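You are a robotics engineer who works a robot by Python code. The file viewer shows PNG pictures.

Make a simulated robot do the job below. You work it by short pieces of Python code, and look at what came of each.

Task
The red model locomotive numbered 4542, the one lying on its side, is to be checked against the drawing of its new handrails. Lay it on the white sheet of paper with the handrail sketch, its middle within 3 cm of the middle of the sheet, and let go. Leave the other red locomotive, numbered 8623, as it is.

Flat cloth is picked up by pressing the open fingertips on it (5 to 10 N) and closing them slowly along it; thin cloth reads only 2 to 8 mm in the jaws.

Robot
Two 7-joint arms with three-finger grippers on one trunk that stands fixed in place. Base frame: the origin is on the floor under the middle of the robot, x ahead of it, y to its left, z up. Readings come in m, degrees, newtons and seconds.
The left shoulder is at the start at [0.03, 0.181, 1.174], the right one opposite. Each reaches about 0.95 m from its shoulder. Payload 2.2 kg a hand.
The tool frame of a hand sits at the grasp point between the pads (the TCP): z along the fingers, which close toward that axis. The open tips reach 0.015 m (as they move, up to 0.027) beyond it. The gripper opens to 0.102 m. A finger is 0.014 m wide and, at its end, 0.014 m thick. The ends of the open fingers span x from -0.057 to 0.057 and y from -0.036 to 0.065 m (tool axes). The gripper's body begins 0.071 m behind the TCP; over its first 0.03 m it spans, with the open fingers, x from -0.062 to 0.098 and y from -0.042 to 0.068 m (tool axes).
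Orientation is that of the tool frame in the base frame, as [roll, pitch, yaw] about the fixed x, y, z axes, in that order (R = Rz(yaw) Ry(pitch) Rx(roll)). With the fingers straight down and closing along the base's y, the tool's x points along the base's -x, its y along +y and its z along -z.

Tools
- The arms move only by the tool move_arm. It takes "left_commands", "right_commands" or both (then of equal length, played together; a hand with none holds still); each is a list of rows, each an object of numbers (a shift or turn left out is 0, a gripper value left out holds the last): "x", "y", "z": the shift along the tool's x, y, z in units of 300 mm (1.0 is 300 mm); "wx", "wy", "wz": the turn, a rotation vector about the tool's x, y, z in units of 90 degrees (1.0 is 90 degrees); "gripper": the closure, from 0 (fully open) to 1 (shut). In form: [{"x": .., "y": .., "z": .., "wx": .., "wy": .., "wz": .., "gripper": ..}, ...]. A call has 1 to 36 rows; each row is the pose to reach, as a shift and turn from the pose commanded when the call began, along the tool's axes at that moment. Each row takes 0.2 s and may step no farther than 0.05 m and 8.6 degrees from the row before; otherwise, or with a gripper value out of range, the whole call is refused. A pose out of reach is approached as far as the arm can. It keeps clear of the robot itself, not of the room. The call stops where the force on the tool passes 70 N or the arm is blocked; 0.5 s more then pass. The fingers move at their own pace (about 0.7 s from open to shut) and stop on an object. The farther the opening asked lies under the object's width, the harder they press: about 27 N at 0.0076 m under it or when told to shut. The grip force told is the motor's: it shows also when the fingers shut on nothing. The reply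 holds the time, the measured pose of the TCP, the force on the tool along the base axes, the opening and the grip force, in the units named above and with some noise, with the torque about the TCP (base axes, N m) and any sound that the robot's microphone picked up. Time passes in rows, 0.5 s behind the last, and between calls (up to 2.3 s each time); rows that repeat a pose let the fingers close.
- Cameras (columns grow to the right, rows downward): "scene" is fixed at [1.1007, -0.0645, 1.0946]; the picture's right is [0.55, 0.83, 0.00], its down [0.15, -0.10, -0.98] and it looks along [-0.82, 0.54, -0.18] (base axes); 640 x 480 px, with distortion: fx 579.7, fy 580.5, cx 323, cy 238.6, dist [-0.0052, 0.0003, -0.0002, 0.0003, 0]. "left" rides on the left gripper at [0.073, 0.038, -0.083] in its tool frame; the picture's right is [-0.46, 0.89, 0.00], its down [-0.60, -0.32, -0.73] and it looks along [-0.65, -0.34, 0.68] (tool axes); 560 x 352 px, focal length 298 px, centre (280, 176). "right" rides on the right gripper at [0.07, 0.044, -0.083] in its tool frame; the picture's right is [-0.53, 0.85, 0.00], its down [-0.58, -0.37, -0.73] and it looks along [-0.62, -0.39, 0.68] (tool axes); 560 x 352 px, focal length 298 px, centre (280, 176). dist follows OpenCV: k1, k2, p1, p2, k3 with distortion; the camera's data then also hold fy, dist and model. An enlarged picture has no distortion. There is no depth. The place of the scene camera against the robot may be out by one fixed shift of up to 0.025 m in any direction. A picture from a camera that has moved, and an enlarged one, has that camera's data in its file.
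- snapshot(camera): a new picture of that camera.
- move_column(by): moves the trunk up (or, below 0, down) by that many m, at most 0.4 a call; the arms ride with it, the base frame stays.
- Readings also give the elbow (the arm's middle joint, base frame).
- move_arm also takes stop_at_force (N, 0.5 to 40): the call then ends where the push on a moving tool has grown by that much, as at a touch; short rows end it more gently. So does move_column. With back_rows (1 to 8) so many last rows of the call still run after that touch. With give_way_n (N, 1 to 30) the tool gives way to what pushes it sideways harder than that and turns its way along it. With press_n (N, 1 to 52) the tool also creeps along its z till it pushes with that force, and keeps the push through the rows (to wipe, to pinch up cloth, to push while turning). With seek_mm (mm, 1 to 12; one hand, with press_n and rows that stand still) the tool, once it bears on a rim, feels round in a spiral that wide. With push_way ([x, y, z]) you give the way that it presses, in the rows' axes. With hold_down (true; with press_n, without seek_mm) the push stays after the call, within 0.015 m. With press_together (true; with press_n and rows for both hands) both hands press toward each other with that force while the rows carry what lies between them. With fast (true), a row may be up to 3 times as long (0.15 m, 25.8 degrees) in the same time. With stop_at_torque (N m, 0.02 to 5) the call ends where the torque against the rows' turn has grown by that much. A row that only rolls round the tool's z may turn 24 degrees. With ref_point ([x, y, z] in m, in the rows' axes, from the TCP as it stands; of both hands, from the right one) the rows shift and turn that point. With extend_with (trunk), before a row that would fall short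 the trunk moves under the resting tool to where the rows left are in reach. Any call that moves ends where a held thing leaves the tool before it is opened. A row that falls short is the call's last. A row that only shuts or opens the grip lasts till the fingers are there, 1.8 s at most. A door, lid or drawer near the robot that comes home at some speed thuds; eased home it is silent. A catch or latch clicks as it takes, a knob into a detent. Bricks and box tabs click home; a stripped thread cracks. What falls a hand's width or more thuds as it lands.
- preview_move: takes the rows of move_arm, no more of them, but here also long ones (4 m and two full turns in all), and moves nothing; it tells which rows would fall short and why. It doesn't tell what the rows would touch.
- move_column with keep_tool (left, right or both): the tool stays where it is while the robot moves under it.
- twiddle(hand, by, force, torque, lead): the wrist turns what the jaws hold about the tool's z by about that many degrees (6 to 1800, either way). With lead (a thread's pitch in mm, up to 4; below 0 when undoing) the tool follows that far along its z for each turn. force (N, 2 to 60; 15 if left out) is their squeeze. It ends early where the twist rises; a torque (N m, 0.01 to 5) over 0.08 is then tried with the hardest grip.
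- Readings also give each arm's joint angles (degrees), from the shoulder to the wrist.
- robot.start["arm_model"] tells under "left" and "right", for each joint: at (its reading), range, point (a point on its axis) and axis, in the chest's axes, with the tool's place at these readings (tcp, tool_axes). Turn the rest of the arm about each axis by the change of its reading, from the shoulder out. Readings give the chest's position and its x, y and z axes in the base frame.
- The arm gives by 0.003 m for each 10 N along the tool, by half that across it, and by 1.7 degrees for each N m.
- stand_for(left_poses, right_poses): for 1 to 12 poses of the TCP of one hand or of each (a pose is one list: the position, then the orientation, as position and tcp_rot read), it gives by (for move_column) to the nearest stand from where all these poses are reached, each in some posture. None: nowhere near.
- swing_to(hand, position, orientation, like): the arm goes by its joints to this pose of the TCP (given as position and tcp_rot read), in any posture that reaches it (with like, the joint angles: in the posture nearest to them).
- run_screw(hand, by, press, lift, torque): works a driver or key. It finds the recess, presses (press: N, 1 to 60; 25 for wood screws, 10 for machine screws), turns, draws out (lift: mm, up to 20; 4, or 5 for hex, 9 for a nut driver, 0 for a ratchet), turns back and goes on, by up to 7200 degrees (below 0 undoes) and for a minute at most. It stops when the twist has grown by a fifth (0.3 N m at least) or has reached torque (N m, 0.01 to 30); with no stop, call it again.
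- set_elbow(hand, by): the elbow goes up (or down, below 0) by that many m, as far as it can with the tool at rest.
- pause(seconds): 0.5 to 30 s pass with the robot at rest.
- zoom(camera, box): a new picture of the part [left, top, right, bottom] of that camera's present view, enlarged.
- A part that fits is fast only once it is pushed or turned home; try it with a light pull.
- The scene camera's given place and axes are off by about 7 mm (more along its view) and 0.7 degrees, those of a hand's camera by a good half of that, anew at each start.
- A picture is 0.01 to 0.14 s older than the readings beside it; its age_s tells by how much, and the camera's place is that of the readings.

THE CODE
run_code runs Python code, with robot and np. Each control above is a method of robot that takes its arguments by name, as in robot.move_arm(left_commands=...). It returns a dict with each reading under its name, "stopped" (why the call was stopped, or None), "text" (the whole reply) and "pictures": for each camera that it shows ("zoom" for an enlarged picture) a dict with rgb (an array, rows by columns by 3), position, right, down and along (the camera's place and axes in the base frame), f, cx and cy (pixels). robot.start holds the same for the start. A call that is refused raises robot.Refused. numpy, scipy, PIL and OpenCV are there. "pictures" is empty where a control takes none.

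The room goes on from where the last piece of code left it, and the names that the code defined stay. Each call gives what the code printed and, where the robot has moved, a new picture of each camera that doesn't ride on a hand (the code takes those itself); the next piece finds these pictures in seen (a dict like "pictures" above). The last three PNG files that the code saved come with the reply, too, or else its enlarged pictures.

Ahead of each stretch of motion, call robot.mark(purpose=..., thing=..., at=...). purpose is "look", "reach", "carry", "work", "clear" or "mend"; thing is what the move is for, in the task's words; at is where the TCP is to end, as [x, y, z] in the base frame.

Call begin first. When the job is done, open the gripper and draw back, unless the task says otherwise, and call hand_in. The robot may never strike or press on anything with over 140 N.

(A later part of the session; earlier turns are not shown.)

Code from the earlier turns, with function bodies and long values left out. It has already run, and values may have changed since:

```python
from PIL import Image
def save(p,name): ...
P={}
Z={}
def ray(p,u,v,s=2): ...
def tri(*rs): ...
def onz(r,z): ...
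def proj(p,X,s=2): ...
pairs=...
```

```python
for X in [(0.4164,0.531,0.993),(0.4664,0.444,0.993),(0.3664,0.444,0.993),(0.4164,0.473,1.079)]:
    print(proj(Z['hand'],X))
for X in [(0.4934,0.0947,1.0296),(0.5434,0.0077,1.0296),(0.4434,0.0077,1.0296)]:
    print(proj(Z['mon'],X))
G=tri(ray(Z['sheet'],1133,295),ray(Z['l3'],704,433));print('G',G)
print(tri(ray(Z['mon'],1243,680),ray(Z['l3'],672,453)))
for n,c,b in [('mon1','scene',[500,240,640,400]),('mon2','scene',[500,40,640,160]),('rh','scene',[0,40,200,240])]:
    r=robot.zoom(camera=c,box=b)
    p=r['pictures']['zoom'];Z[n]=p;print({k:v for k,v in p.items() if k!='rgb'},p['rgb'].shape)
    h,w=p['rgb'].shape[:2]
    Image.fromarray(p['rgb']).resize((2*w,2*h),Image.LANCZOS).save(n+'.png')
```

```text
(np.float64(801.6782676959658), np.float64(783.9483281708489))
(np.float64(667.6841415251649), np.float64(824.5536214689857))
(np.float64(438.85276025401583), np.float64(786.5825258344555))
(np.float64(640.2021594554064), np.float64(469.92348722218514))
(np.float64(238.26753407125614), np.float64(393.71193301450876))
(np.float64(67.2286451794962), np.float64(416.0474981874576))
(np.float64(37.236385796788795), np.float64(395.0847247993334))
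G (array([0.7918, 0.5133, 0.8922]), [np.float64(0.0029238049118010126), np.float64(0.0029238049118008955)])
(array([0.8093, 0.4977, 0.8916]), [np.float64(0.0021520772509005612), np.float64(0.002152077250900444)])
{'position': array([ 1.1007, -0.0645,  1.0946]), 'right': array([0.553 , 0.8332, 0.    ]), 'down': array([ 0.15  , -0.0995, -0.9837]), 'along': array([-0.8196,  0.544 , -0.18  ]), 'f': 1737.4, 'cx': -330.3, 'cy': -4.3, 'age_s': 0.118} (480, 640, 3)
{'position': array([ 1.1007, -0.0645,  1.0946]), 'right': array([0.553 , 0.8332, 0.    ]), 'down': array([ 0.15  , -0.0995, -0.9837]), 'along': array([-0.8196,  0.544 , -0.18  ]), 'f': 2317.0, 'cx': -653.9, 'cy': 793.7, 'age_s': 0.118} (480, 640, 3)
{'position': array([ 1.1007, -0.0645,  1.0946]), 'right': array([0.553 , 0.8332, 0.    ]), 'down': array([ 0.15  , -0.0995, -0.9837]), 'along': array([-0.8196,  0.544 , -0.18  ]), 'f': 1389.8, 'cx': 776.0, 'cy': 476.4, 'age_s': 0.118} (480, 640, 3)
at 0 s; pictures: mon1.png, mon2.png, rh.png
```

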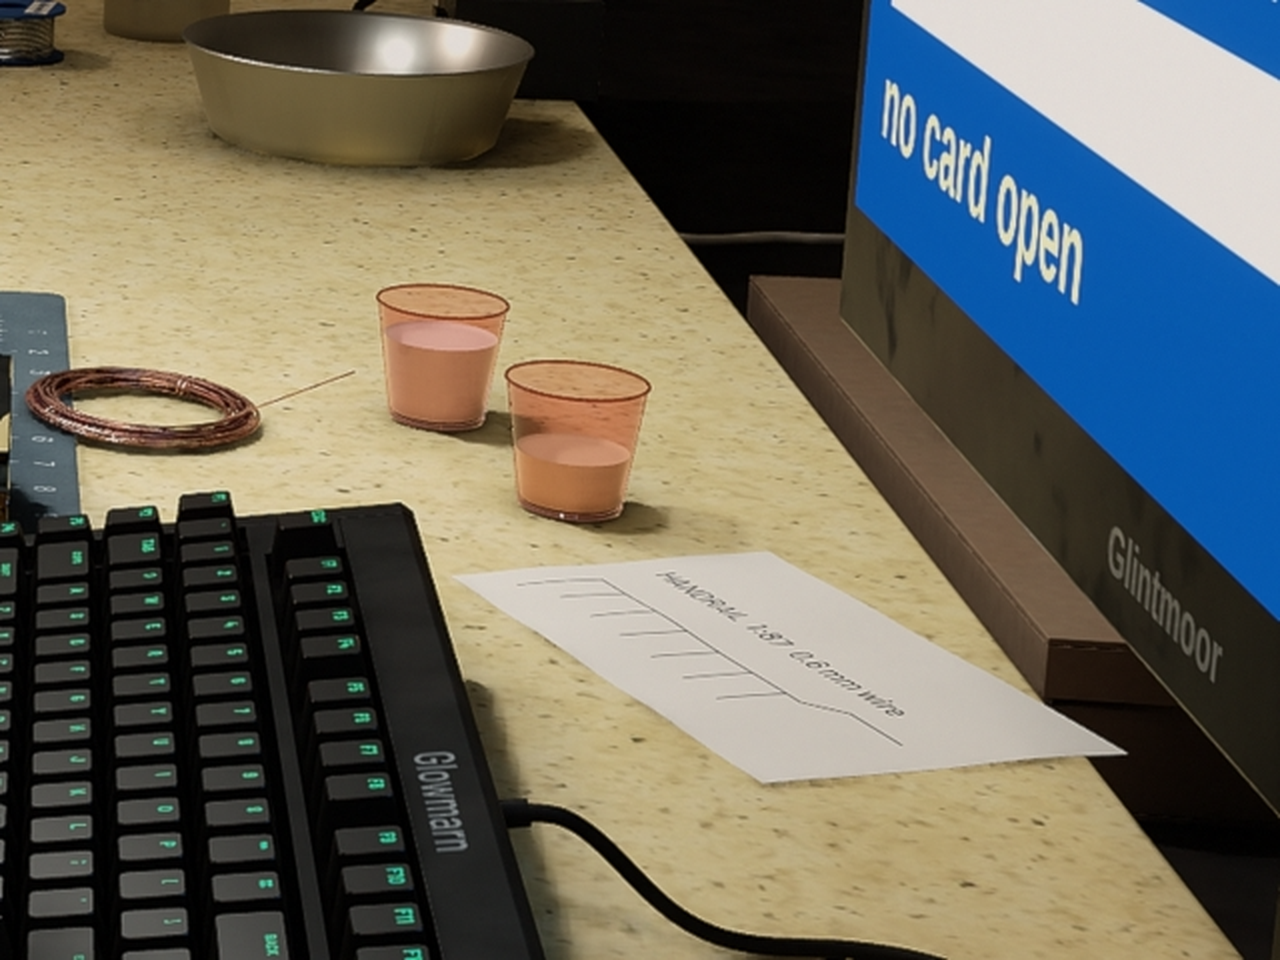

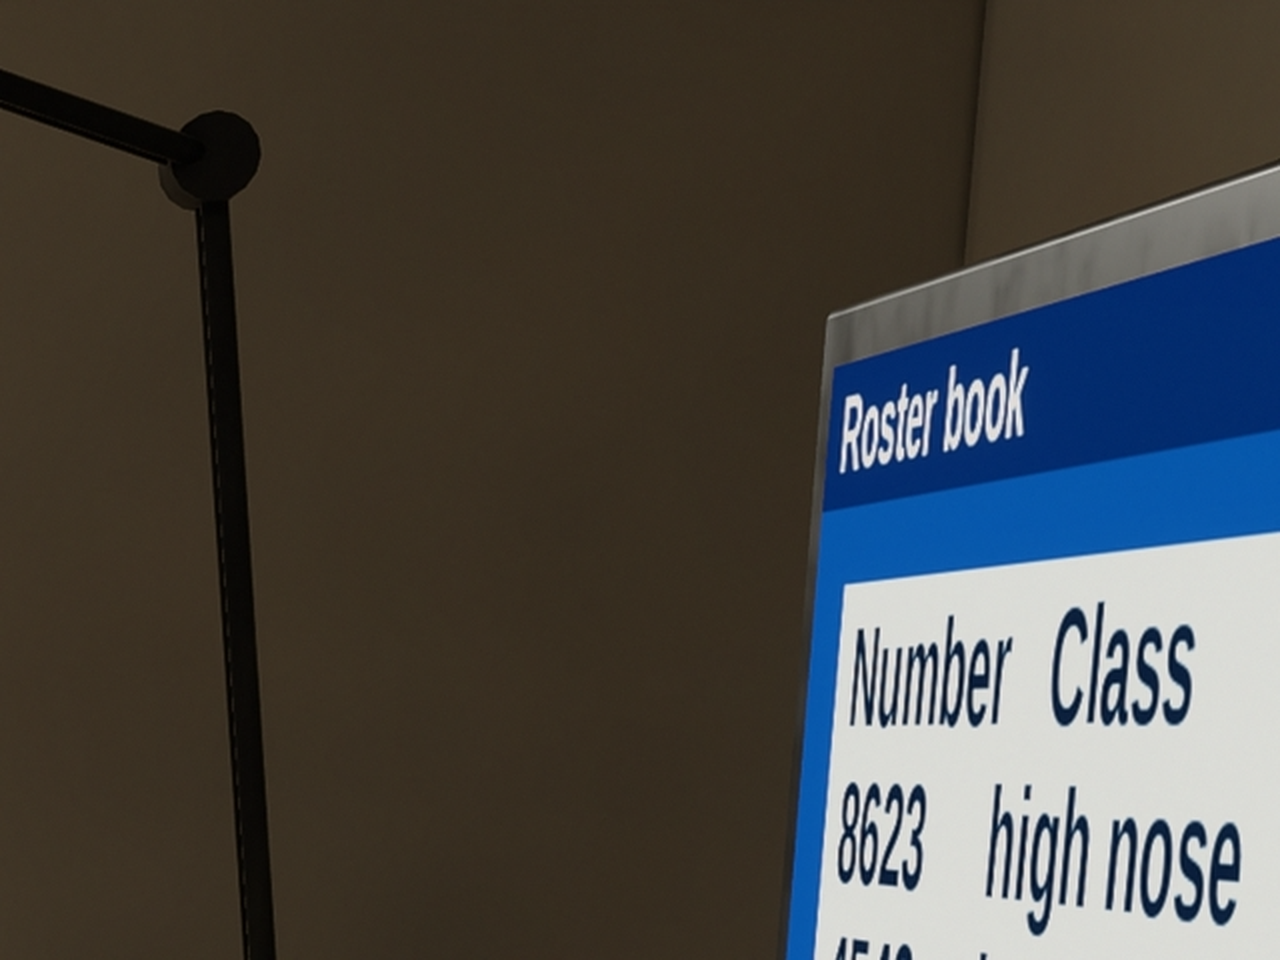

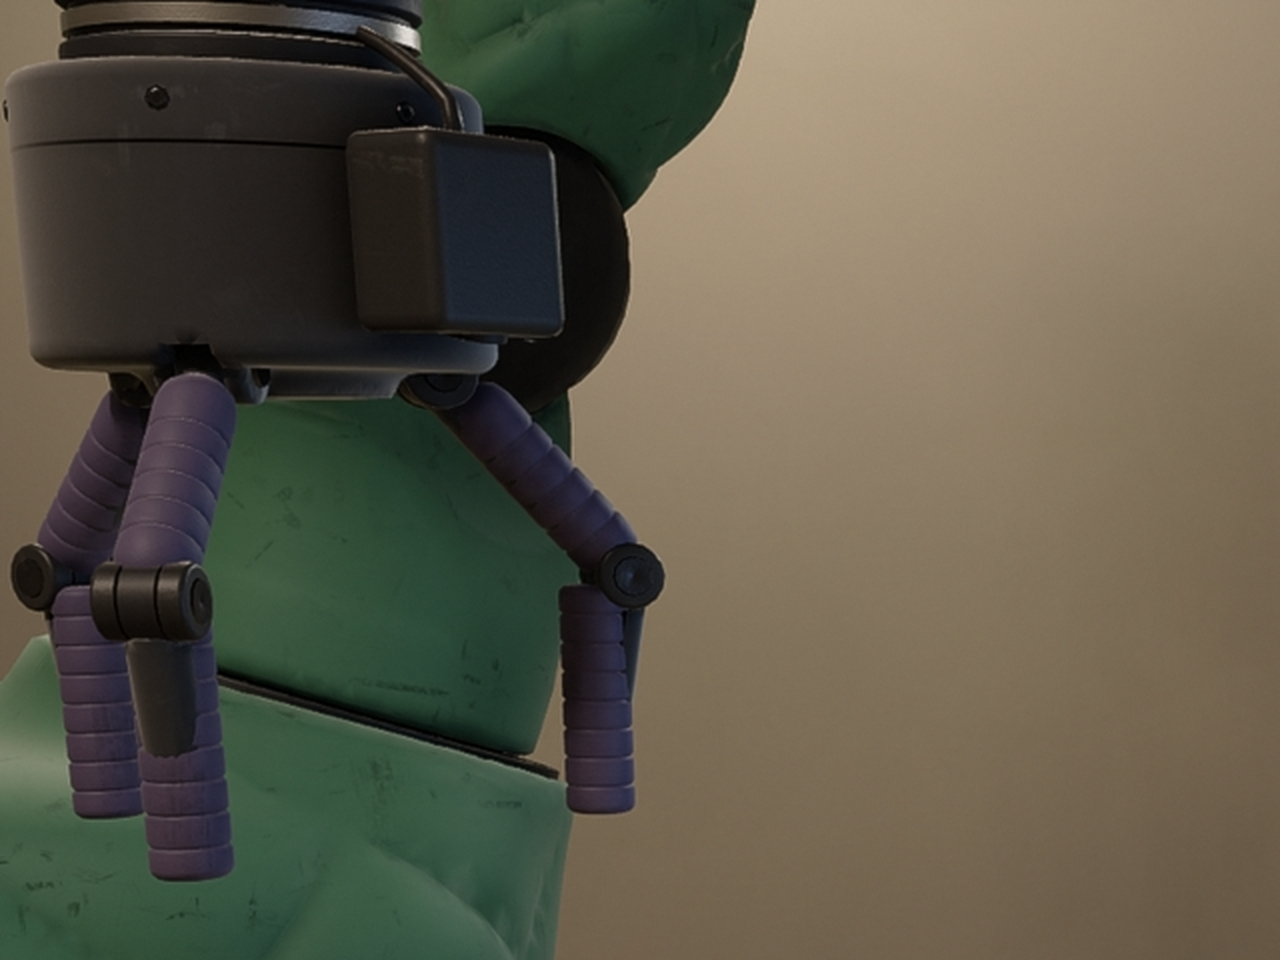

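```python
from scipy.optimize import least_squares
from scipy.spatial.transform import Rotation as Rot
Z['L0']=P['left'];Z['R0']=P['right']
def camof(n): return 'L' if n[0] in 'lL' and n!='loco' else ('R' if n=='R0' else 'S')
def corr(p,x):
    R=Rot.from_rotvec(x[3:6]).as_matrix();q=dict(p)
    q['position']=np.array(p['position'])+x[:3]
    for k in ['right','down','along']: q[k]=R@np.array(p[k])
    return q
known=[('hand',(0.4164,0.5302,0.993),(790,824)),('hand',(0.466,0.4444,0.993),(662,869)),('hand',(0.3668,0.4444,0.993),(428,827)),
('rh',(0.4934,0.0938,1.0296),(601,811)),('rh',(0.5429,0.0082,1.0296),(191,877)),('rh',(0.4439,0.0082,1.0296),(110,816))]
matp={k:pairs[k] for k in ['m1','m2','m4','m6']}
tabp={k:pairs[k] for k in ['spot1','spot2','wire','corner','spot3']}
tabp['stain']=(('L0',270,427),('R0',701,130))
freep={k:pairs[k] for k in ['pivot','esc']};freep['dish']=(('L0',334,527),('R0',692,337));freep['G']=(('sheet',1133,295),('l3',704,433))
grid=[(210,71),(349,77),(489,84),(630,90),(772,97),(915,103),(1058,110),(1202,117)]
def cams(x):
    C={'S':x[0:6],'L':x[6:12],'R':x[12:18]}
    return {n:corr(p,C[camof(n)]) for n,p in Z.items()}
def res(x):
    Q=cams(x);r=[]
    r+=list(x[0:3]/0.014)+list(x[3:6]/0.008)+list(x[6:9]/0.003)+list(x[9:12]/0.005)+list(x[12:15]/0.003)+list(x[15:18]/0.005)
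    for n,X,uv in known: r+=list((np.array(proj(Q[n],X))-uv)/4)
    for D,z in [(matp,x[18]+0.002),(tabp,x[18])]:
        for k,(a,b) in D.items():
            r+=list((onz(ray(Q[a[0]],*a[1:]),z)-onz(ray(Q[b[0]],*b[1:]),z))[:2]/(0.003 if k=='stain' else 0.0008))
    for k,(a,b) in freep.items():
        o1,d1=ray(Q[a[0]],*a[1:]);o2,d2=ray(Q[b[0]],*b[1:]);n=np.cross(d1,d2)
        r.append((o1-o2)@n/np.linalg.norm(n)/0.0015)
    return np.array(r)
x0=np.zeros(19);x0[18]=.755
s=least_squares(res,x0,x_scale=0.01);print(s.x,s.cost);print(s.fun)
Q=cams(s.x);zt=s.x[18];zm=zt+.002
print('grid',np.linalg.norm(onz(ray(Q['loco'],*grid[0]),zm)-onz(ray(Q['loco'],*grid[-1]),zm))/7)
SH=np.array([onz(ray(Q['sheet'],*uv),zt+.001) for uv in [(122,331),(605,293),(1150,600),(597,646)]]);print(SH,SH.mean(0))
for n,uv in [('cup',(303,228)),('cup2',(100,92)),('edge1',(620,5)),('edge2',(1279,850))]:
    print(n,onz(ray(Q['sheet'],*uv),zt))
for n,uv,z in [('near pilot bottom L',(378,828),0),('near pilot bottom R',(480,833),0),('near pilot top L',(385,577),.035),('near pilot top R',(482,578),.035),('far top L',(585,187),.035),('far top R',(663,189),.035),('cab far top',(812,255),.035),('cab near top',(795,308),.035),('hood near top',(722,603),.029),('hood near bottom',(722,765),.006),('tank1',(457,440),.03),('tank2',(515,337),.03),('cabroof',(858,350),.018)]:
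    print(n,onz(ray(Q['loco'],*uv),zm+z))
G=tri(ray(Q['sheet'],1133,295),ray(Q['l3'],704,433));print(G)
def lineN(p,a,b):
    return np.cross(ray(p,*a)[1],ray(p,*b)[1])
n1=lineN(Q['mon1'],(840,316),(1275,808));n2=lineN(Q['mon2'],(829,316),(1279,165))
d=np.cross(n1,n2);d/=np.linalg.norm(d);print(d)
d=np.cross(n1,[0,0,1]);d/=np.linalg.norm(d);print(d)
for dz in [.012,.015,.018]:
    print('BL',onz(ray(Q['mon1'],840,316),G[0][2]-dz),onz(ray(Q['mon1'],1275,808),G[0][2]-dz))
n3=np.cross(ray(Q['mon1'],840,316)[1],ray(Q['mon2'],829,316)[1]);up=np.cross(n3,d);up/=np.linalg.norm(up);print('up',up)
nm=np.cross(d,up)
def onpl(r,p,n):
    o,dd=r;return o+dd*((p-o)@n)/(dd@n)
BL=onpl(ray(Q['mon1'],840,316),G[0],nm);TL=onpl(ray(Q['mon2'],829,316),G[0],nm);print(BL,TL,nm,(SH.mean(0)-BL)[:2]@nm[:2])
```

```text
[-0.0094 -0.0041  0.0106 -0.0023  0.0019 -0.0133  0.0005 -0.0007  0.0007
 -0.0001 -0.0003  0.0014 -0.0011  0.0005  0.0002  0.0001  0.0001  0.0009
  0.7587] 6.193586606919398
[-0.6704 -0.2923  0.7588 -0.2914  0.2345 -1.6662  0.1628 -0.2396  0.2436
 -0.0204 -0.0554  0.2806 -0.3506  0.1799  0.0786  0.0204  0.0136  0.1874
 -0.1097 -0.0391 -0.0949  0.0245  0.6281  0.3224 -1.3403 -0.0621  0.1431
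 -0.4261  0.7582  0.1739 -0.2747  0.4033  0.4199 -0.5659 -0.1922 -0.606
  0.0454 -0.1743  0.3778  0.3956  0.0529  0.233  -0.4925  0.1784 -0.7916
  0.4545  0.8132 -0.3244 -1.031  -0.0001 -0.0252  0.2349  0.4784 -0.2436]
grid 0.02543708248539994
[[0.4849 0.731  0.7597]
 [0.5242 0.8246 0.7597]
 [0.6644 0.7642 0.7597]
 [0.6238 0.6727 0.7597]] [0.5743 0.7481 0.7597]
cup [0.4652 0.8121 0.7587]
cup2 [0.3832 0.853  0.7587]
edge1 [0.4081 1.0049 0.7587]
edge2 [0.7243 0.6907 0.7587]
near pilot bottom L [0.3257 0.4261 0.7607]
near pilot bottom R [0.3347 0.4359 0.7607]
near pilot top L [0.3291 0.4253 0.7957]
near pilot top R [0.3365 0.4352 0.7957]
far top L [0.1942 0.5494 0.7957]
far top R [0.2019 0.5584 0.7957]
cab far top [0.2433 0.556  0.7957]
cab near top [0.2635 0.5382 0.7957]
hood near top [0.3478 0.4649 0.7897]
hood near bottom [0.3454 0.4666 0.7667]
tank1 [0.274  0.4729 0.7907]
tank2 [0.2387 0.5064 0.7907]
cabroof [0.2407 0.5665 0.7787]
(array([0.787 , 0.5147, 0.8984]), [np.float64(0.0001826950479728986), np.float64(0.0001826950479727022)])
[ 0.7096 -0.7046  0.0005]
[-0.7099  0.7043  0.    ]
BL [0.6457 0.6544 0.8864] [0.8451 0.4567 0.8864]
BL [0.6396 0.6644 0.8834] [0.8417 0.4639 0.8834]
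BL [0.6335 0.6743 0.8804] [0.8384 0.4711 0.8804]
up [0.0016 0.0016 1.    ]
[0.6453 0.6552 0.8862] [0.6457 0.6556 1.172 ] [ 0.7043  0.7099 -0.0022] 0.016009418691273244
at 0 s; pictures: none, as the robot has not moved
```

```python
print('mon BR',onpl(ray(Q['l3'],441,587),G[0],nm),'logo',onpl(ray(Q['l3'],672,453),G[0],nm))
print('lamp base',onz(ray(Q['mon'],1027,512),zt))
for n,c,b in [('lamp','scene',[355,0,525,90])]:
    r=robot.zoom(camera=c,box=b)
    p=r['pictures']['zoom'];LAMP=corr(p,s.x[:6]);print({k:v for k,v in p.items() if k!='rgb'},p['rgb'].shape)
    h,w=p['rgb'].shape[:2]
    im=(255*(p['rgb']/255.)**0.6).astype('uint8')
    Image.fromarray(im).resize((2*w,2*h),Image.LANCZOS).save(n+'.png')
def toolR(az,tilt):
    # thumb (+y) toward azimuth az, fingers leaning toward az by tilt
    a=np.radians(az);t=np.radians(tilt);e=np.array([np.cos(a),np.sin(a),0]);u=np.array([0,0,1.])
    z=e*np.sin(t)-u*np.cos(t);y=e*np.cos(t)+u*np.sin(t)
    return np.column_stack([np.cross(y,z),y,z])
def rpy(R): return list(Rot.from_matrix(R).as_euler('xyz',degrees=True))
C=SH.mean(0)
for az in [47,67]:
  for t in [0,6,9,12,14,16,18,20,24]:
    e=np.array([np.cos(np.radians(az)),np.sin(np.radians(az)),0])
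    p=C-0.011*e-0.005*np.array([.7,.71,0]);p[2]=0.79
    r=robot.stand_for(left_poses=[[float(v) for v in list(p)+rpy(toolR(az,t))]])
    print(az,t,r['text'])
```

```text
mon BR [0.9667 0.3363 0.8841] logo [0.8029 0.4988 0.8974]
lamp base [0.0749 1.3028 0.7587]
{'position': array([ 1.1007, -0.0645,  1.0946]), 'right': array([0.553 , 0.8332, 0.    ]), 'down': array([ 0.15  , -0.0995, -0.9837]), 'along': array([-0.8196,  0.544 , -0.18  ]), 'f': 2180.0, 'cx': -120.3, 'cy': 912.9, 'age_s': 0.118} (480, 640, 3)
47 0 by: None
47 6 by: None
47 9 by: None
47 12 by: None
47 14 by: None
47 16 by: None
47 18 by: None
47 20 by: None
47 24 by: -0.1
67 0 by: None
67 6 by: None
67 9 by: None
67 12 by: None
67 14 by: None
67 16 by: None
67 18 by: None
67 20 by: None
67 24 by: -0.1
at 0 s; pictures: scene, lamp.png
```

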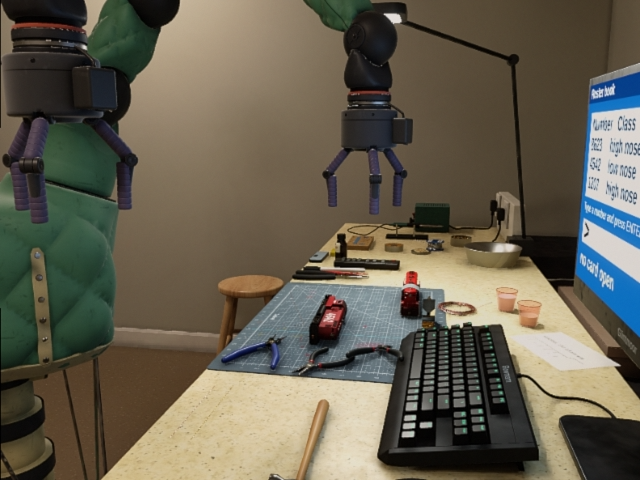

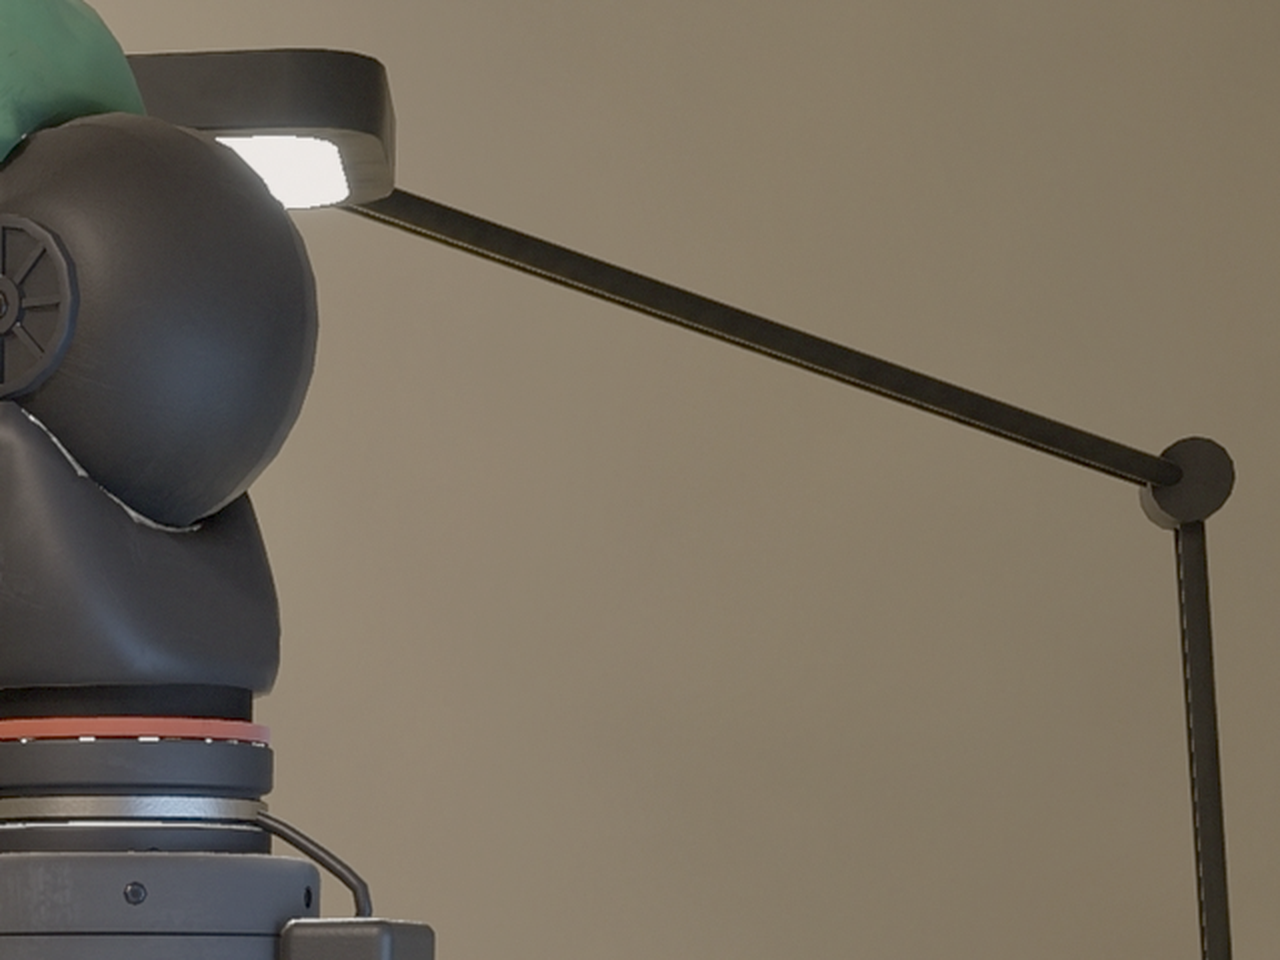

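```python
st=robot.start
cur_p=np.array(st['left_position']);cur_R=Rot.from_euler('xyz',st['left_tcp_rot'],degrees=True).as_matrix()
def row(p,R,g=None,p0=None,R0=None):
    p0=cur_p if p0 is None else p0;R0=cur_R if R0 is None else R0
    d=R0.T@(np.array(p)-p0)/0.3;w=Rot.from_matrix(R0.T@R).as_rotvec()/(np.pi/2)
    o=dict(zip(['x','y','z','wx','wy','wz'],[float(v) for v in list(d)+list(w)]))
    if g is not None:o['gripper']=float(g)
    return o
for az in [55]:
  for t in [0,10,14,16,18,20,22,24,27,30]:
    e=np.array([np.cos(np.radians(az)),np.sin(np.radians(az)),0])
    p=C-0.011*e-0.005*np.array([.7,.71,0]);p[2]=0.79
    r=robot.preview_move(left_commands=[row(p,toolR(az,t))])
    print(az,t,r['text'])
M=st['arm_model']['left']
def fk(q):
    T=np.eye(4);pts=[]
    for i in range(7):
        a=np.array(M['axis'][i]);a/=np.linalg.norm(a);pt=np.array(M['point'][i])
        pts.append((T@np.r_[pt,1])[:3])
        R=Rot.from_rotvec(a*np.radians(q[i]-M['at'][i])).as_matrix()
        A=np.eye(4);A[:3,:3]=R;A[:3,3]=pt-R@pt;T=T@A
    return (T@np.r_[M['tcp'],1])[:3],T[:3,:3]@np.array(M['tool_axes']).T,np.array(pts)
for q3 in [-26,-15,-10,0,8]:
    print(q3,[round(float(np.linalg.norm(fk([33,15,q3,q4,0,44,0])[2][5]-M['point'][1])),3) for q4 in [2,10,20,30,40,50]])
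```

```text
55 0 left hand would fall short: row 1 (row 1: the arm is stretched; short by 0.067 m and 6.0 degrees; no clear posture reaches the last pose from here; with extend_with the robot looks for a place from which the rows are in reach)
55 10 left hand would fall short: row 1 (row 1: the arm is stretched; short by 0.025 m and 2.0 degrees; no clear posture reaches the last pose from here; it does with the tool turned by [25.0, -17.0, 0.0] degrees about the base axes; with extend_with the robot looks for a place from which the rows are in reach)
55 14 left hand would fall short: row 1 (row 1: the arm is stretched; short by 0.007 m and 1.0 degrees; the last pose is in reach with the trunk moved by -0.05 m; with extend_with the robot looks for a place from which the rows are in reach)
55 16 every row is in reach
55 18 every row is in reach
55 20 every row is in reach
55 22 every row is in reach
55 24 every row is in reach
55 27 every row is in reach
55 30 every row is in reach
-26 [0.709, 0.717, 0.722, 0.722, 0.717, 0.706]
-15 [0.717, 0.723, 0.726, 0.723, 0.714, 0.7]
-10 [0.72, 0.725, 0.726, 0.721, 0.711, 0.696]
0 [0.721, 0.724, 0.722, 0.715, 0.703, 0.685]
8 [0.72, 0.72, 0.717, 0.708, 0.693, 0.673]
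at 0 s; pictures: scene
```

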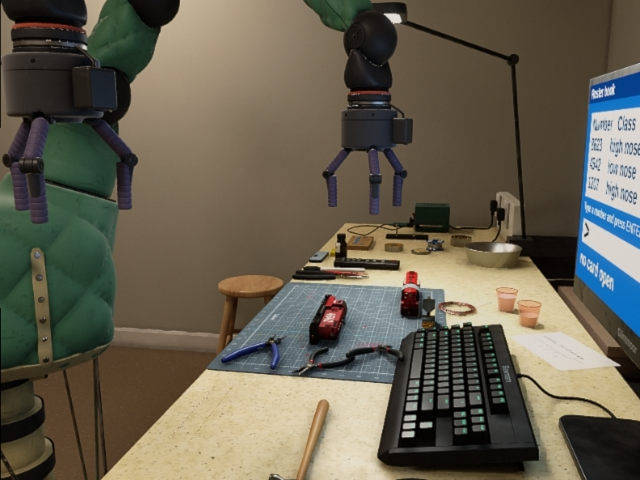

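```python
from scipy.spatial.transform import Slerp
def meas(r):
    return np.array(r['left_position']),Rot.from_euler('xyz',r['left_tcp_rot'],degrees=True).as_matrix()
def line_rows(p,R,n,g=None):
    sl=Slerp([0,1],Rot.from_matrix([cur_R,R]));rows=[]
    for i in range(1,n+1):
        t=i/n;u=t*t*(3-2*t)
        rows.append(row(cur_p+(np.array(p)-cur_p)*u,sl(u).as_matrix(),g))
    return rows
def show(r):
    print({k:v for k,v in r.items() if k.startswith('left') or k in('stopped','time','chest position','right_position') or 'sound' in k})
def snap(name,cam='left'):
    p=robot.snapshot(camera=cam)['pictures'][cam];P[name]=p
    h,w=p['rgb'].shape[:2]
    Image.fromarray(p['rgb']).resize((2*w,2*h),Image.LANCZOS).save(name+'.png');return p
def zoom(name,cam,box,gam=1):
    p=robot.zoom(camera=cam,box=box)['pictures']['zoom']
    if cam=='scene':p=corr(p,s.x[:6])
    P[name]=p;h,w=p['rgb'].shape[:2]
    Image.fromarray((255*(p['rgb']/255.)**gam).astype('uint8')).resize((2*w,2*h),Image.LANCZOS).save(name+'.png');return p
Rg=toolR(47.4,14);pg=np.array([0.2645,0.4956,0.99])
rows=line_rows(pg,Rg,9,0)
pv=robot.preview_move(left_commands=rows)['text'];print(pv)
if 'every row' in pv:
    robot.mark(purpose='reach',thing='red model locomotive 4542',at=[0.2645,0.4956,0.86])
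    r=robot.move_arm(left_commands=rows);show(r)
    snap('a1')
    if not r['stopped']:
        r=robot.move_column(by=-0.13);show(r)
        snap('a2')
        zoom('a2s','scene',[250,220,410,360])
```

```text
every row is in reach
{'stopped': None, 'time': 3.2, 'left_position': [0.263, 0.4946, 0.9906], 'left_tcp_rot': [166.1, -0.2, 137.5], 'left_wrist_force': [-0.4, 0.3, 0.7], 'left_ft_torque': [0.03, -0.02, -0.03], 'left_finger_gap': 0.1002, 'left_grip_force': 0.1, 'left_joint angles': [51.1, -4.3, 13.3, 129.9, -44.9, 15.5, -54.4], 'left_elbow': [0.0641, 0.3455, 1.5046], 'right_position': [0.4929, 0.0367, 1.0444], "left joints allow a turn about the tool's z of": [120.0, -250.0], 'chest position': [0.0026, 0.003, 1.1729]}
{'stopped': None, 'time': 5.3, 'left_position': [0.2643, 0.4926, 0.8606], 'left_tcp_rot': [166.1, -0.1, 137.7], 'left_wrist_force': [0.0, 0.1, -0.1], 'left_ft_torque': [-0.01, -0.02, 0.0], 'left_finger_gap': 0.1002, 'left_grip_force': 0.1, 'left_joint angles': [50.8, -2.3, 8.9, 132.2, -45.3, 15.6, -53.7], 'left_elbow': [0.0639, 0.3446, 1.3781], 'right_position': [0.4937, 0.0368, 0.9131], 'chest position': [0.0025, 0.0013, 1.0403]}
at 5 s; pictures: scene, a1.png, a2.png, a2s.png
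```

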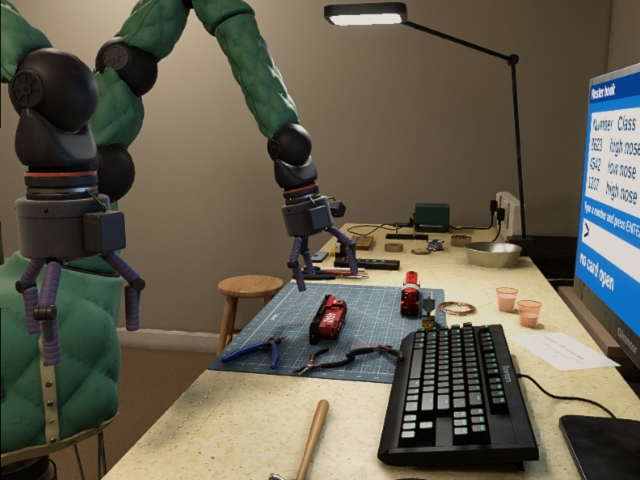

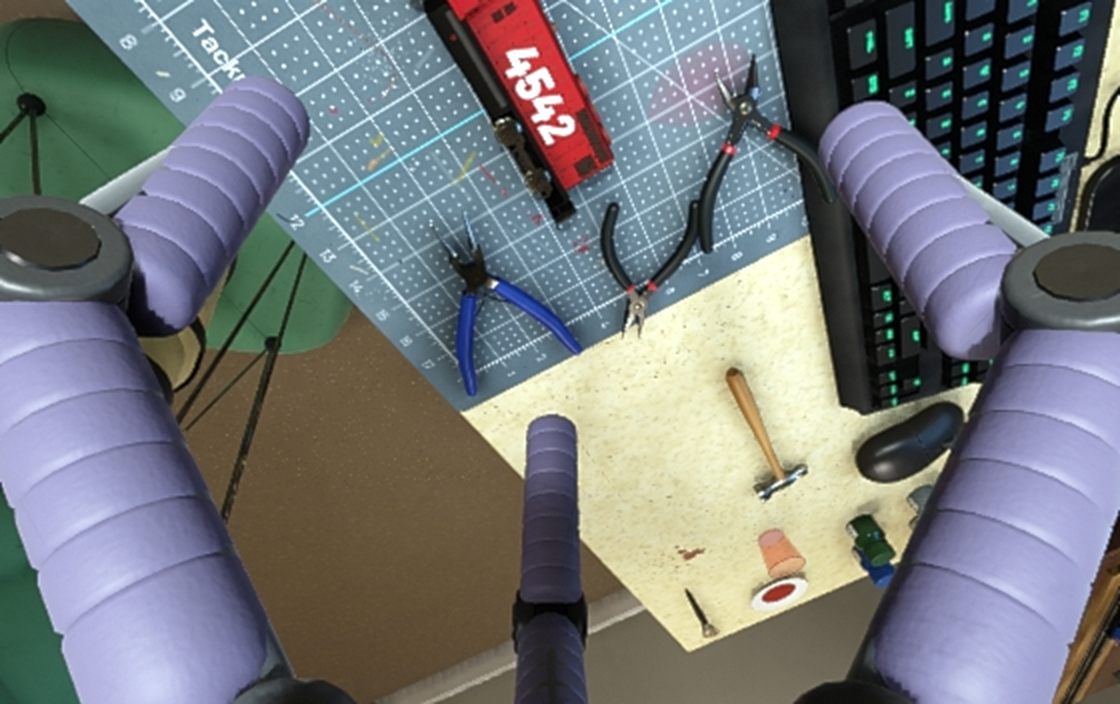

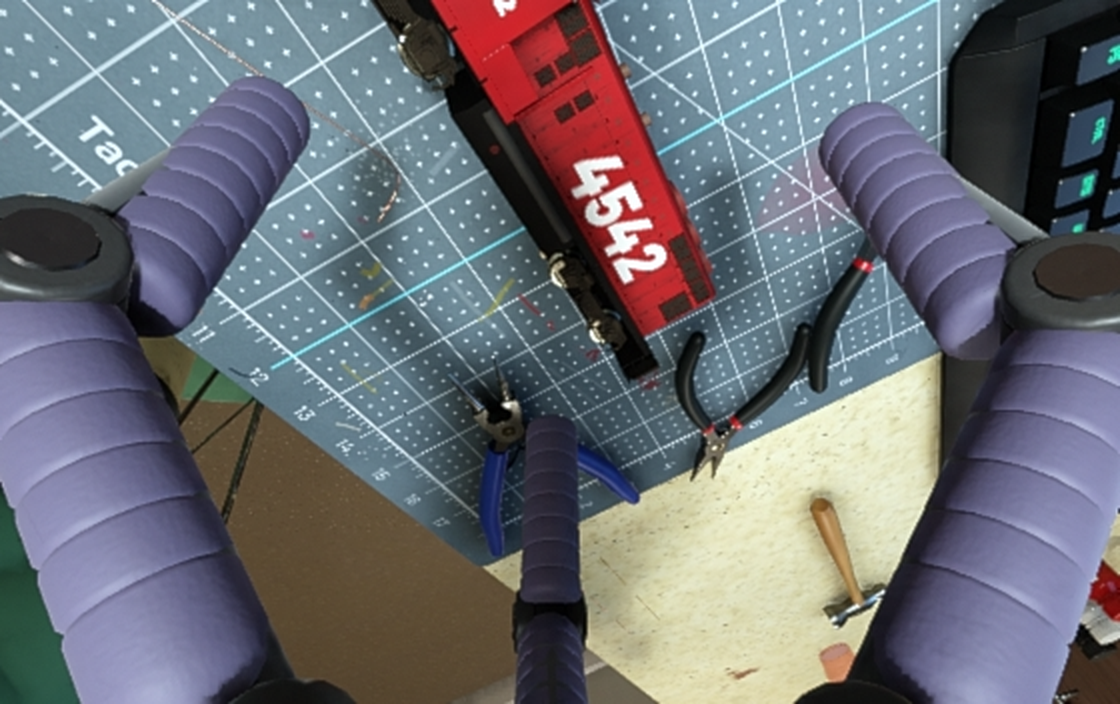

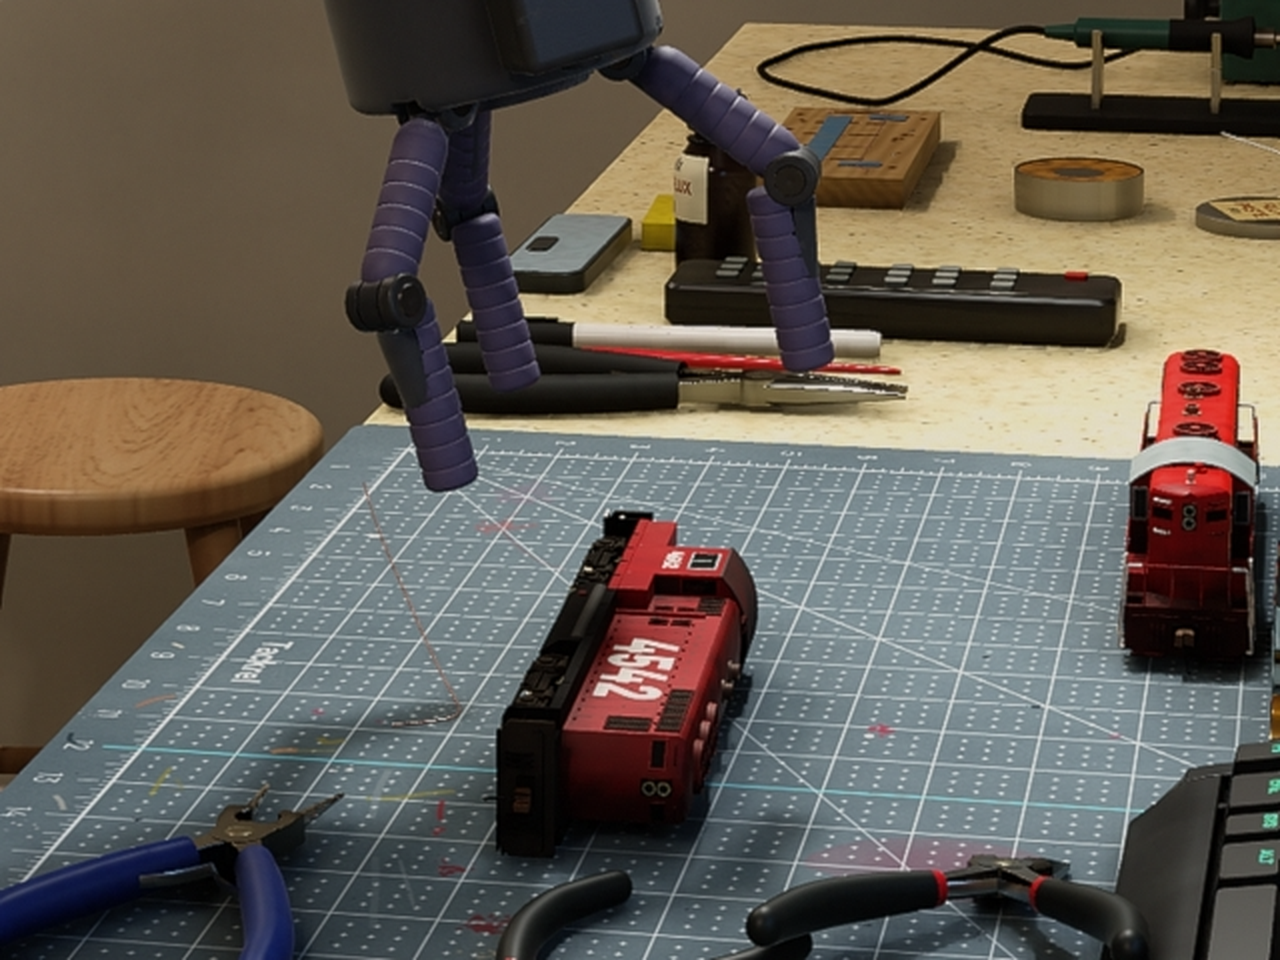

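```python
cur_p,cur_R=meas(r)
zoom('b1','left',[170,0,350,113],0.6);zoom('b2','left',[230,95,410,208],0.6);zoom('b3','scene',[295,288,365,348],0.55)
for k in ['a1','a2','b1','b2']:print(k,P[k]['position'],P[k]['along'])
for f,uv in [((0,.0572,.015),(808,365)),((-.0495,-.0286,.015),(452,484)),((.0495,-.0286,.015),(516,385))]:
    print(np.array(proj(P['a2s'],cur_p+cur_R@np.array(f))),uv)
for t in [11,12,13,14,15,16]:
    print(t,robot.preview_move(left_commands=[row([0.5735,0.7257,0.84],toolR(68,t)),row([0.5735,0.7257,0.793],toolR(68,t))])['text'])
```

```text
a1 [0.2219 0.5561 1.079 ] [ 0.3639 -0.5586 -0.7454]
a2 [0.2223 0.5553 0.949 ] [ 0.3637 -0.5599 -0.7445]
b1 [0.2223 0.5553 0.949 ] [ 0.3637 -0.5599 -0.7445]
b2 [0.2223 0.5553 0.949 ] [ 0.3637 -0.5599 -0.7445]
[812.0605 374.1788] (808, 365)
[459.3636 492.7433] (452, 484)
[521.6281 394.7339] (516, 385)
11 every row is in reach
12 every row is in reach
13 every row is in reach
14 every row is in reach
15 every row is in reach
16 every row is in reach
at 5 s; pictures: scene, b1.png, b2.png, b3.png
```

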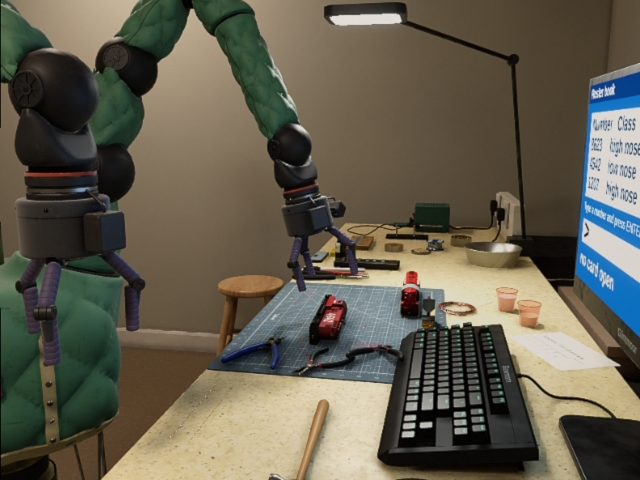

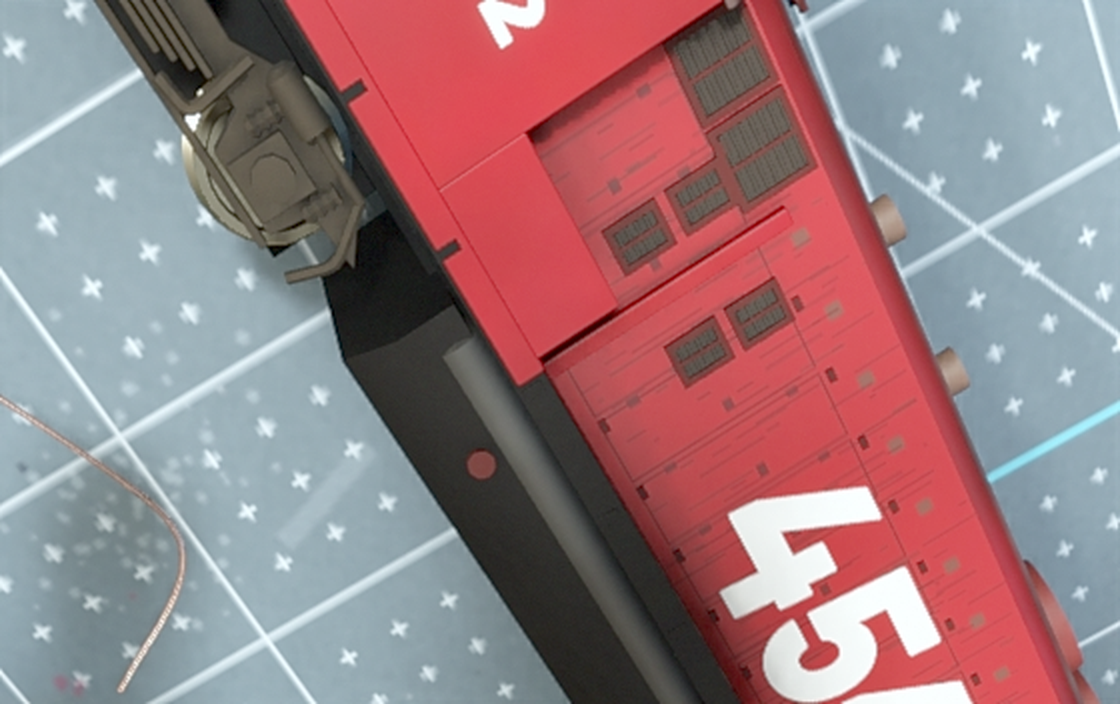

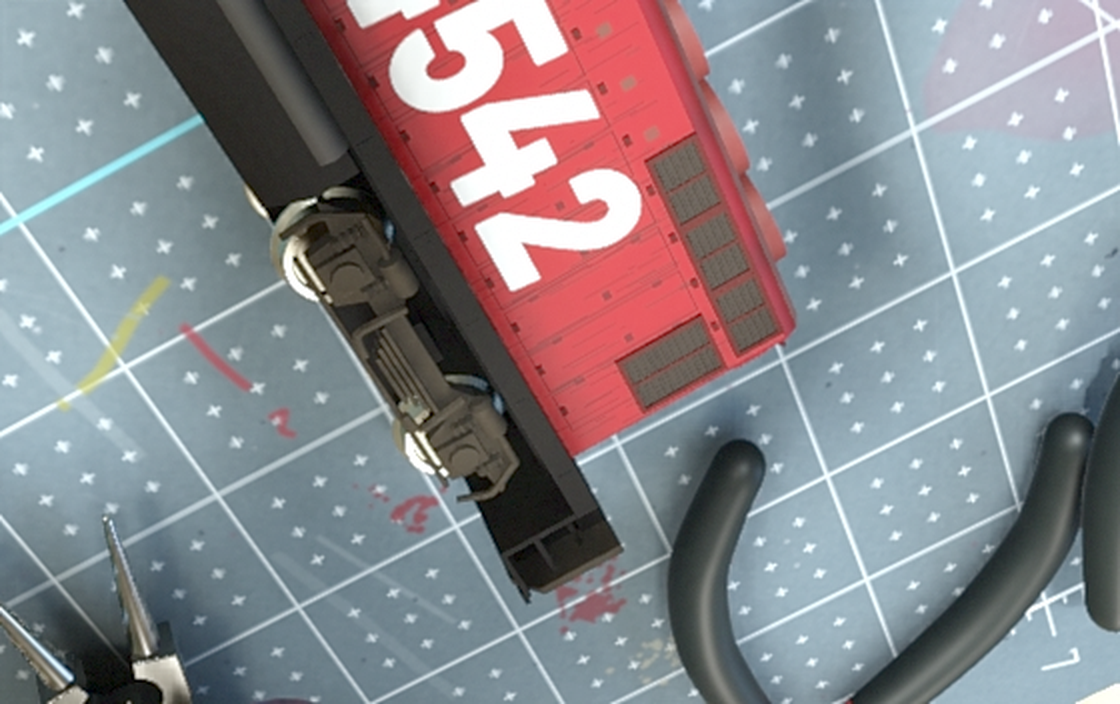

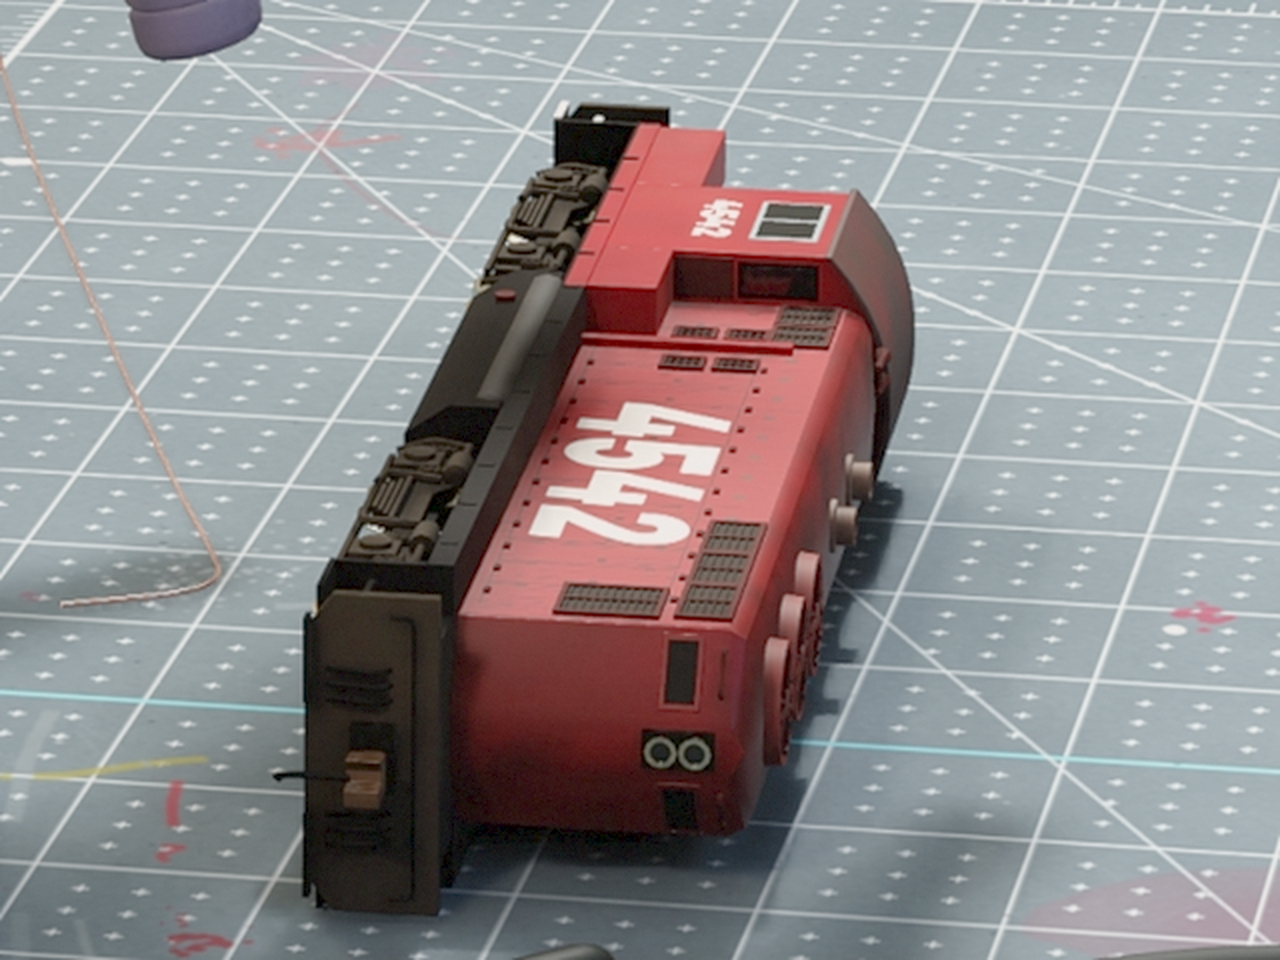

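```python
e=np.array([np.cos(np.radians(47.4)),np.sin(np.radians(47.4)),0]);a=np.array([e[1],-e[0],0])
def rel(X): return np.array([(X-cur_p)@a,(X-cur_p)@e,X[2]])
for k,(n,uv),sv in [('cap',('b1',(482,465)),(505,294)),('sill',('b1',(518,386)),(565,285)),('4top',('b1',(868,487)),(730,408)),('2bot',('b2',(509,292)),(528,540)),('pilot',('b2',(621,548)),(440,596)),('grill',('b2',(783,337)),(733,617)),('grill2',('b2',(645,412)),(553,612)),('wire',('b1',(121,690)),(62,604)),('yel',('b2',(165,278)),(205,760)),('X',('b2',(914,130)),(1058,765)),('stack1',('b1',(900,215)),(872,480)),('stack2',('b1',(964,368)),(857,524))]:
    X,er=tri(ray(P[n],*uv),ray(P['b3'],*sv));print(k,X,rel(X),np.round(er[0],4))
for k,n,uv,z in [('wheel1','b1',(193,190),.787),('wheel2','b2',(280,272),.787),('wheel3','b2',(401,452),.787),('tank','b1',(345,360),.787),('tank','b2',(266,205),.787),('roof','b1',(870,205),.784),('roof','b2',(792,310),.784),('axle1','b1',(270,178),.793),('axle2','b2',(346,277),.793)]:
    print(k,rel(onz(ray(P[n],*uv),z)))
for z in [.7945,.793]:print('far',rel(onz(ray(P['b3'],668,108),z)),rel(onz(ray(P['b3'],440,596),z)))
# grid scale from hand camera
for z in [.758,.760,.762]:
    print(z,np.linalg.norm(onz(ray(P['b2'],218,497),z)-onz(ray(P['b2'],914,130),z))/4,np.linalg.norm(onz(ray(P['b2'],299,607),z)-onz(ray(P['b1'],120,437),z))/5)
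for t in [8,9,10]:
    print(t,robot.preview_move(left_commands=[row([0.5735,0.7257,0.84],toolR(68,t)),row([0.5735,0.7257,0.793],toolR(68,t))])['text'])
```

```text
cap [0.2556 0.5009 0.7954] [-0.012   0.0002  0.7954] 0.0024
sill [0.2568 0.5081 0.7956] [-0.0161  0.0063  0.7956] 0.0022
4top [0.2915 0.5063 0.7908] [0.0107 0.0285 0.7908] 0.0022
2bot [0.3116 0.4652 0.7887] [0.0533 0.0119 0.7887] 0.0019
pilot [0.3368 0.4372 0.7949] [0.0908 0.0083 0.7949] 0.002
grill [0.3462 0.4669 0.7898] [0.0777 0.0365 0.7898] 0.0017
grill2 [0.3342 0.4532 0.7895] [0.0781 0.0183 0.7895] 0.0022
wire [0.2323 0.4557 0.7606] [ 0.0015 -0.0488  0.7606] 0.0022
yel [0.2833 0.4425 0.7602] [ 0.0479 -0.024   0.7602] 0.0022
X [0.3632 0.4912 0.7735] [0.0737 0.066  0.7735] 0.0023
stack1 [0.29   0.5268 0.7785] [-0.0042  0.0426  0.7785] 0.0021
stack2 [0.3017 0.516  0.7785] [0.0117 0.0426 0.7785] 0.002
wheel1 [-0.04   -0.0057  0.787 ]
wheel2 [ 0.0368 -0.0059  0.787 ]
wheel3 [ 0.0669 -0.0061  0.787 ]
tank [-0.0229 -0.0032  0.787 ]
tank [ 0.0288 -0.0031  0.787 ]
roof [-0.0088  0.0418  0.784 ]
roof [0.0799 0.0411 0.784 ]
axle1 [-0.0389  0.0006  0.793 ]
axle2 [0.0374 0.0003 0.793 ]
far [-0.0944  0.0057  0.7945] [0.089  0.006  0.7945]
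far [-0.0996  0.005   0.793 ] [0.0846 0.0053 0.793 ]
0.758 0.025568521097074425 0.0256300488642282
0.76 0.02530078789186947 0.02536167138921011
0.762 0.0250330546866645 0.025093293914192
8 left hand would fall short: row 1, 2 (row 1: the arm is stretched; short by 0.012 m and 1.0 degrees; no clear posture reaches the last pose from here; it does with the tool turned by [28.0, -11.0, 0.0] degrees about the base axes; with extend_with the robot looks for a place from which the rows are in reach)
9 left hand would fall short: row 1, 2 (row 1: the arm is stretched; short by 0.008 m and 0.0 degrees; no clear posture reaches the last pose from here; it does with the tool turned by [28.0, -11.0, 0.0] degrees about the base axes; with extend_with the robot looks for a place from which the rows are in reach)
10 left hand would fall short: row 1, 2 (row 1: the arm is stretched; short by 0.005 m and 0.0 degrees; no clear posture reaches the last pose from here; it does with the tool turned by [28.0, -11.0, 0.0] degrees about the base axes; with extend_with the robot looks for a place from which the rows are in reach)
at 5 s; pictures: scene
```

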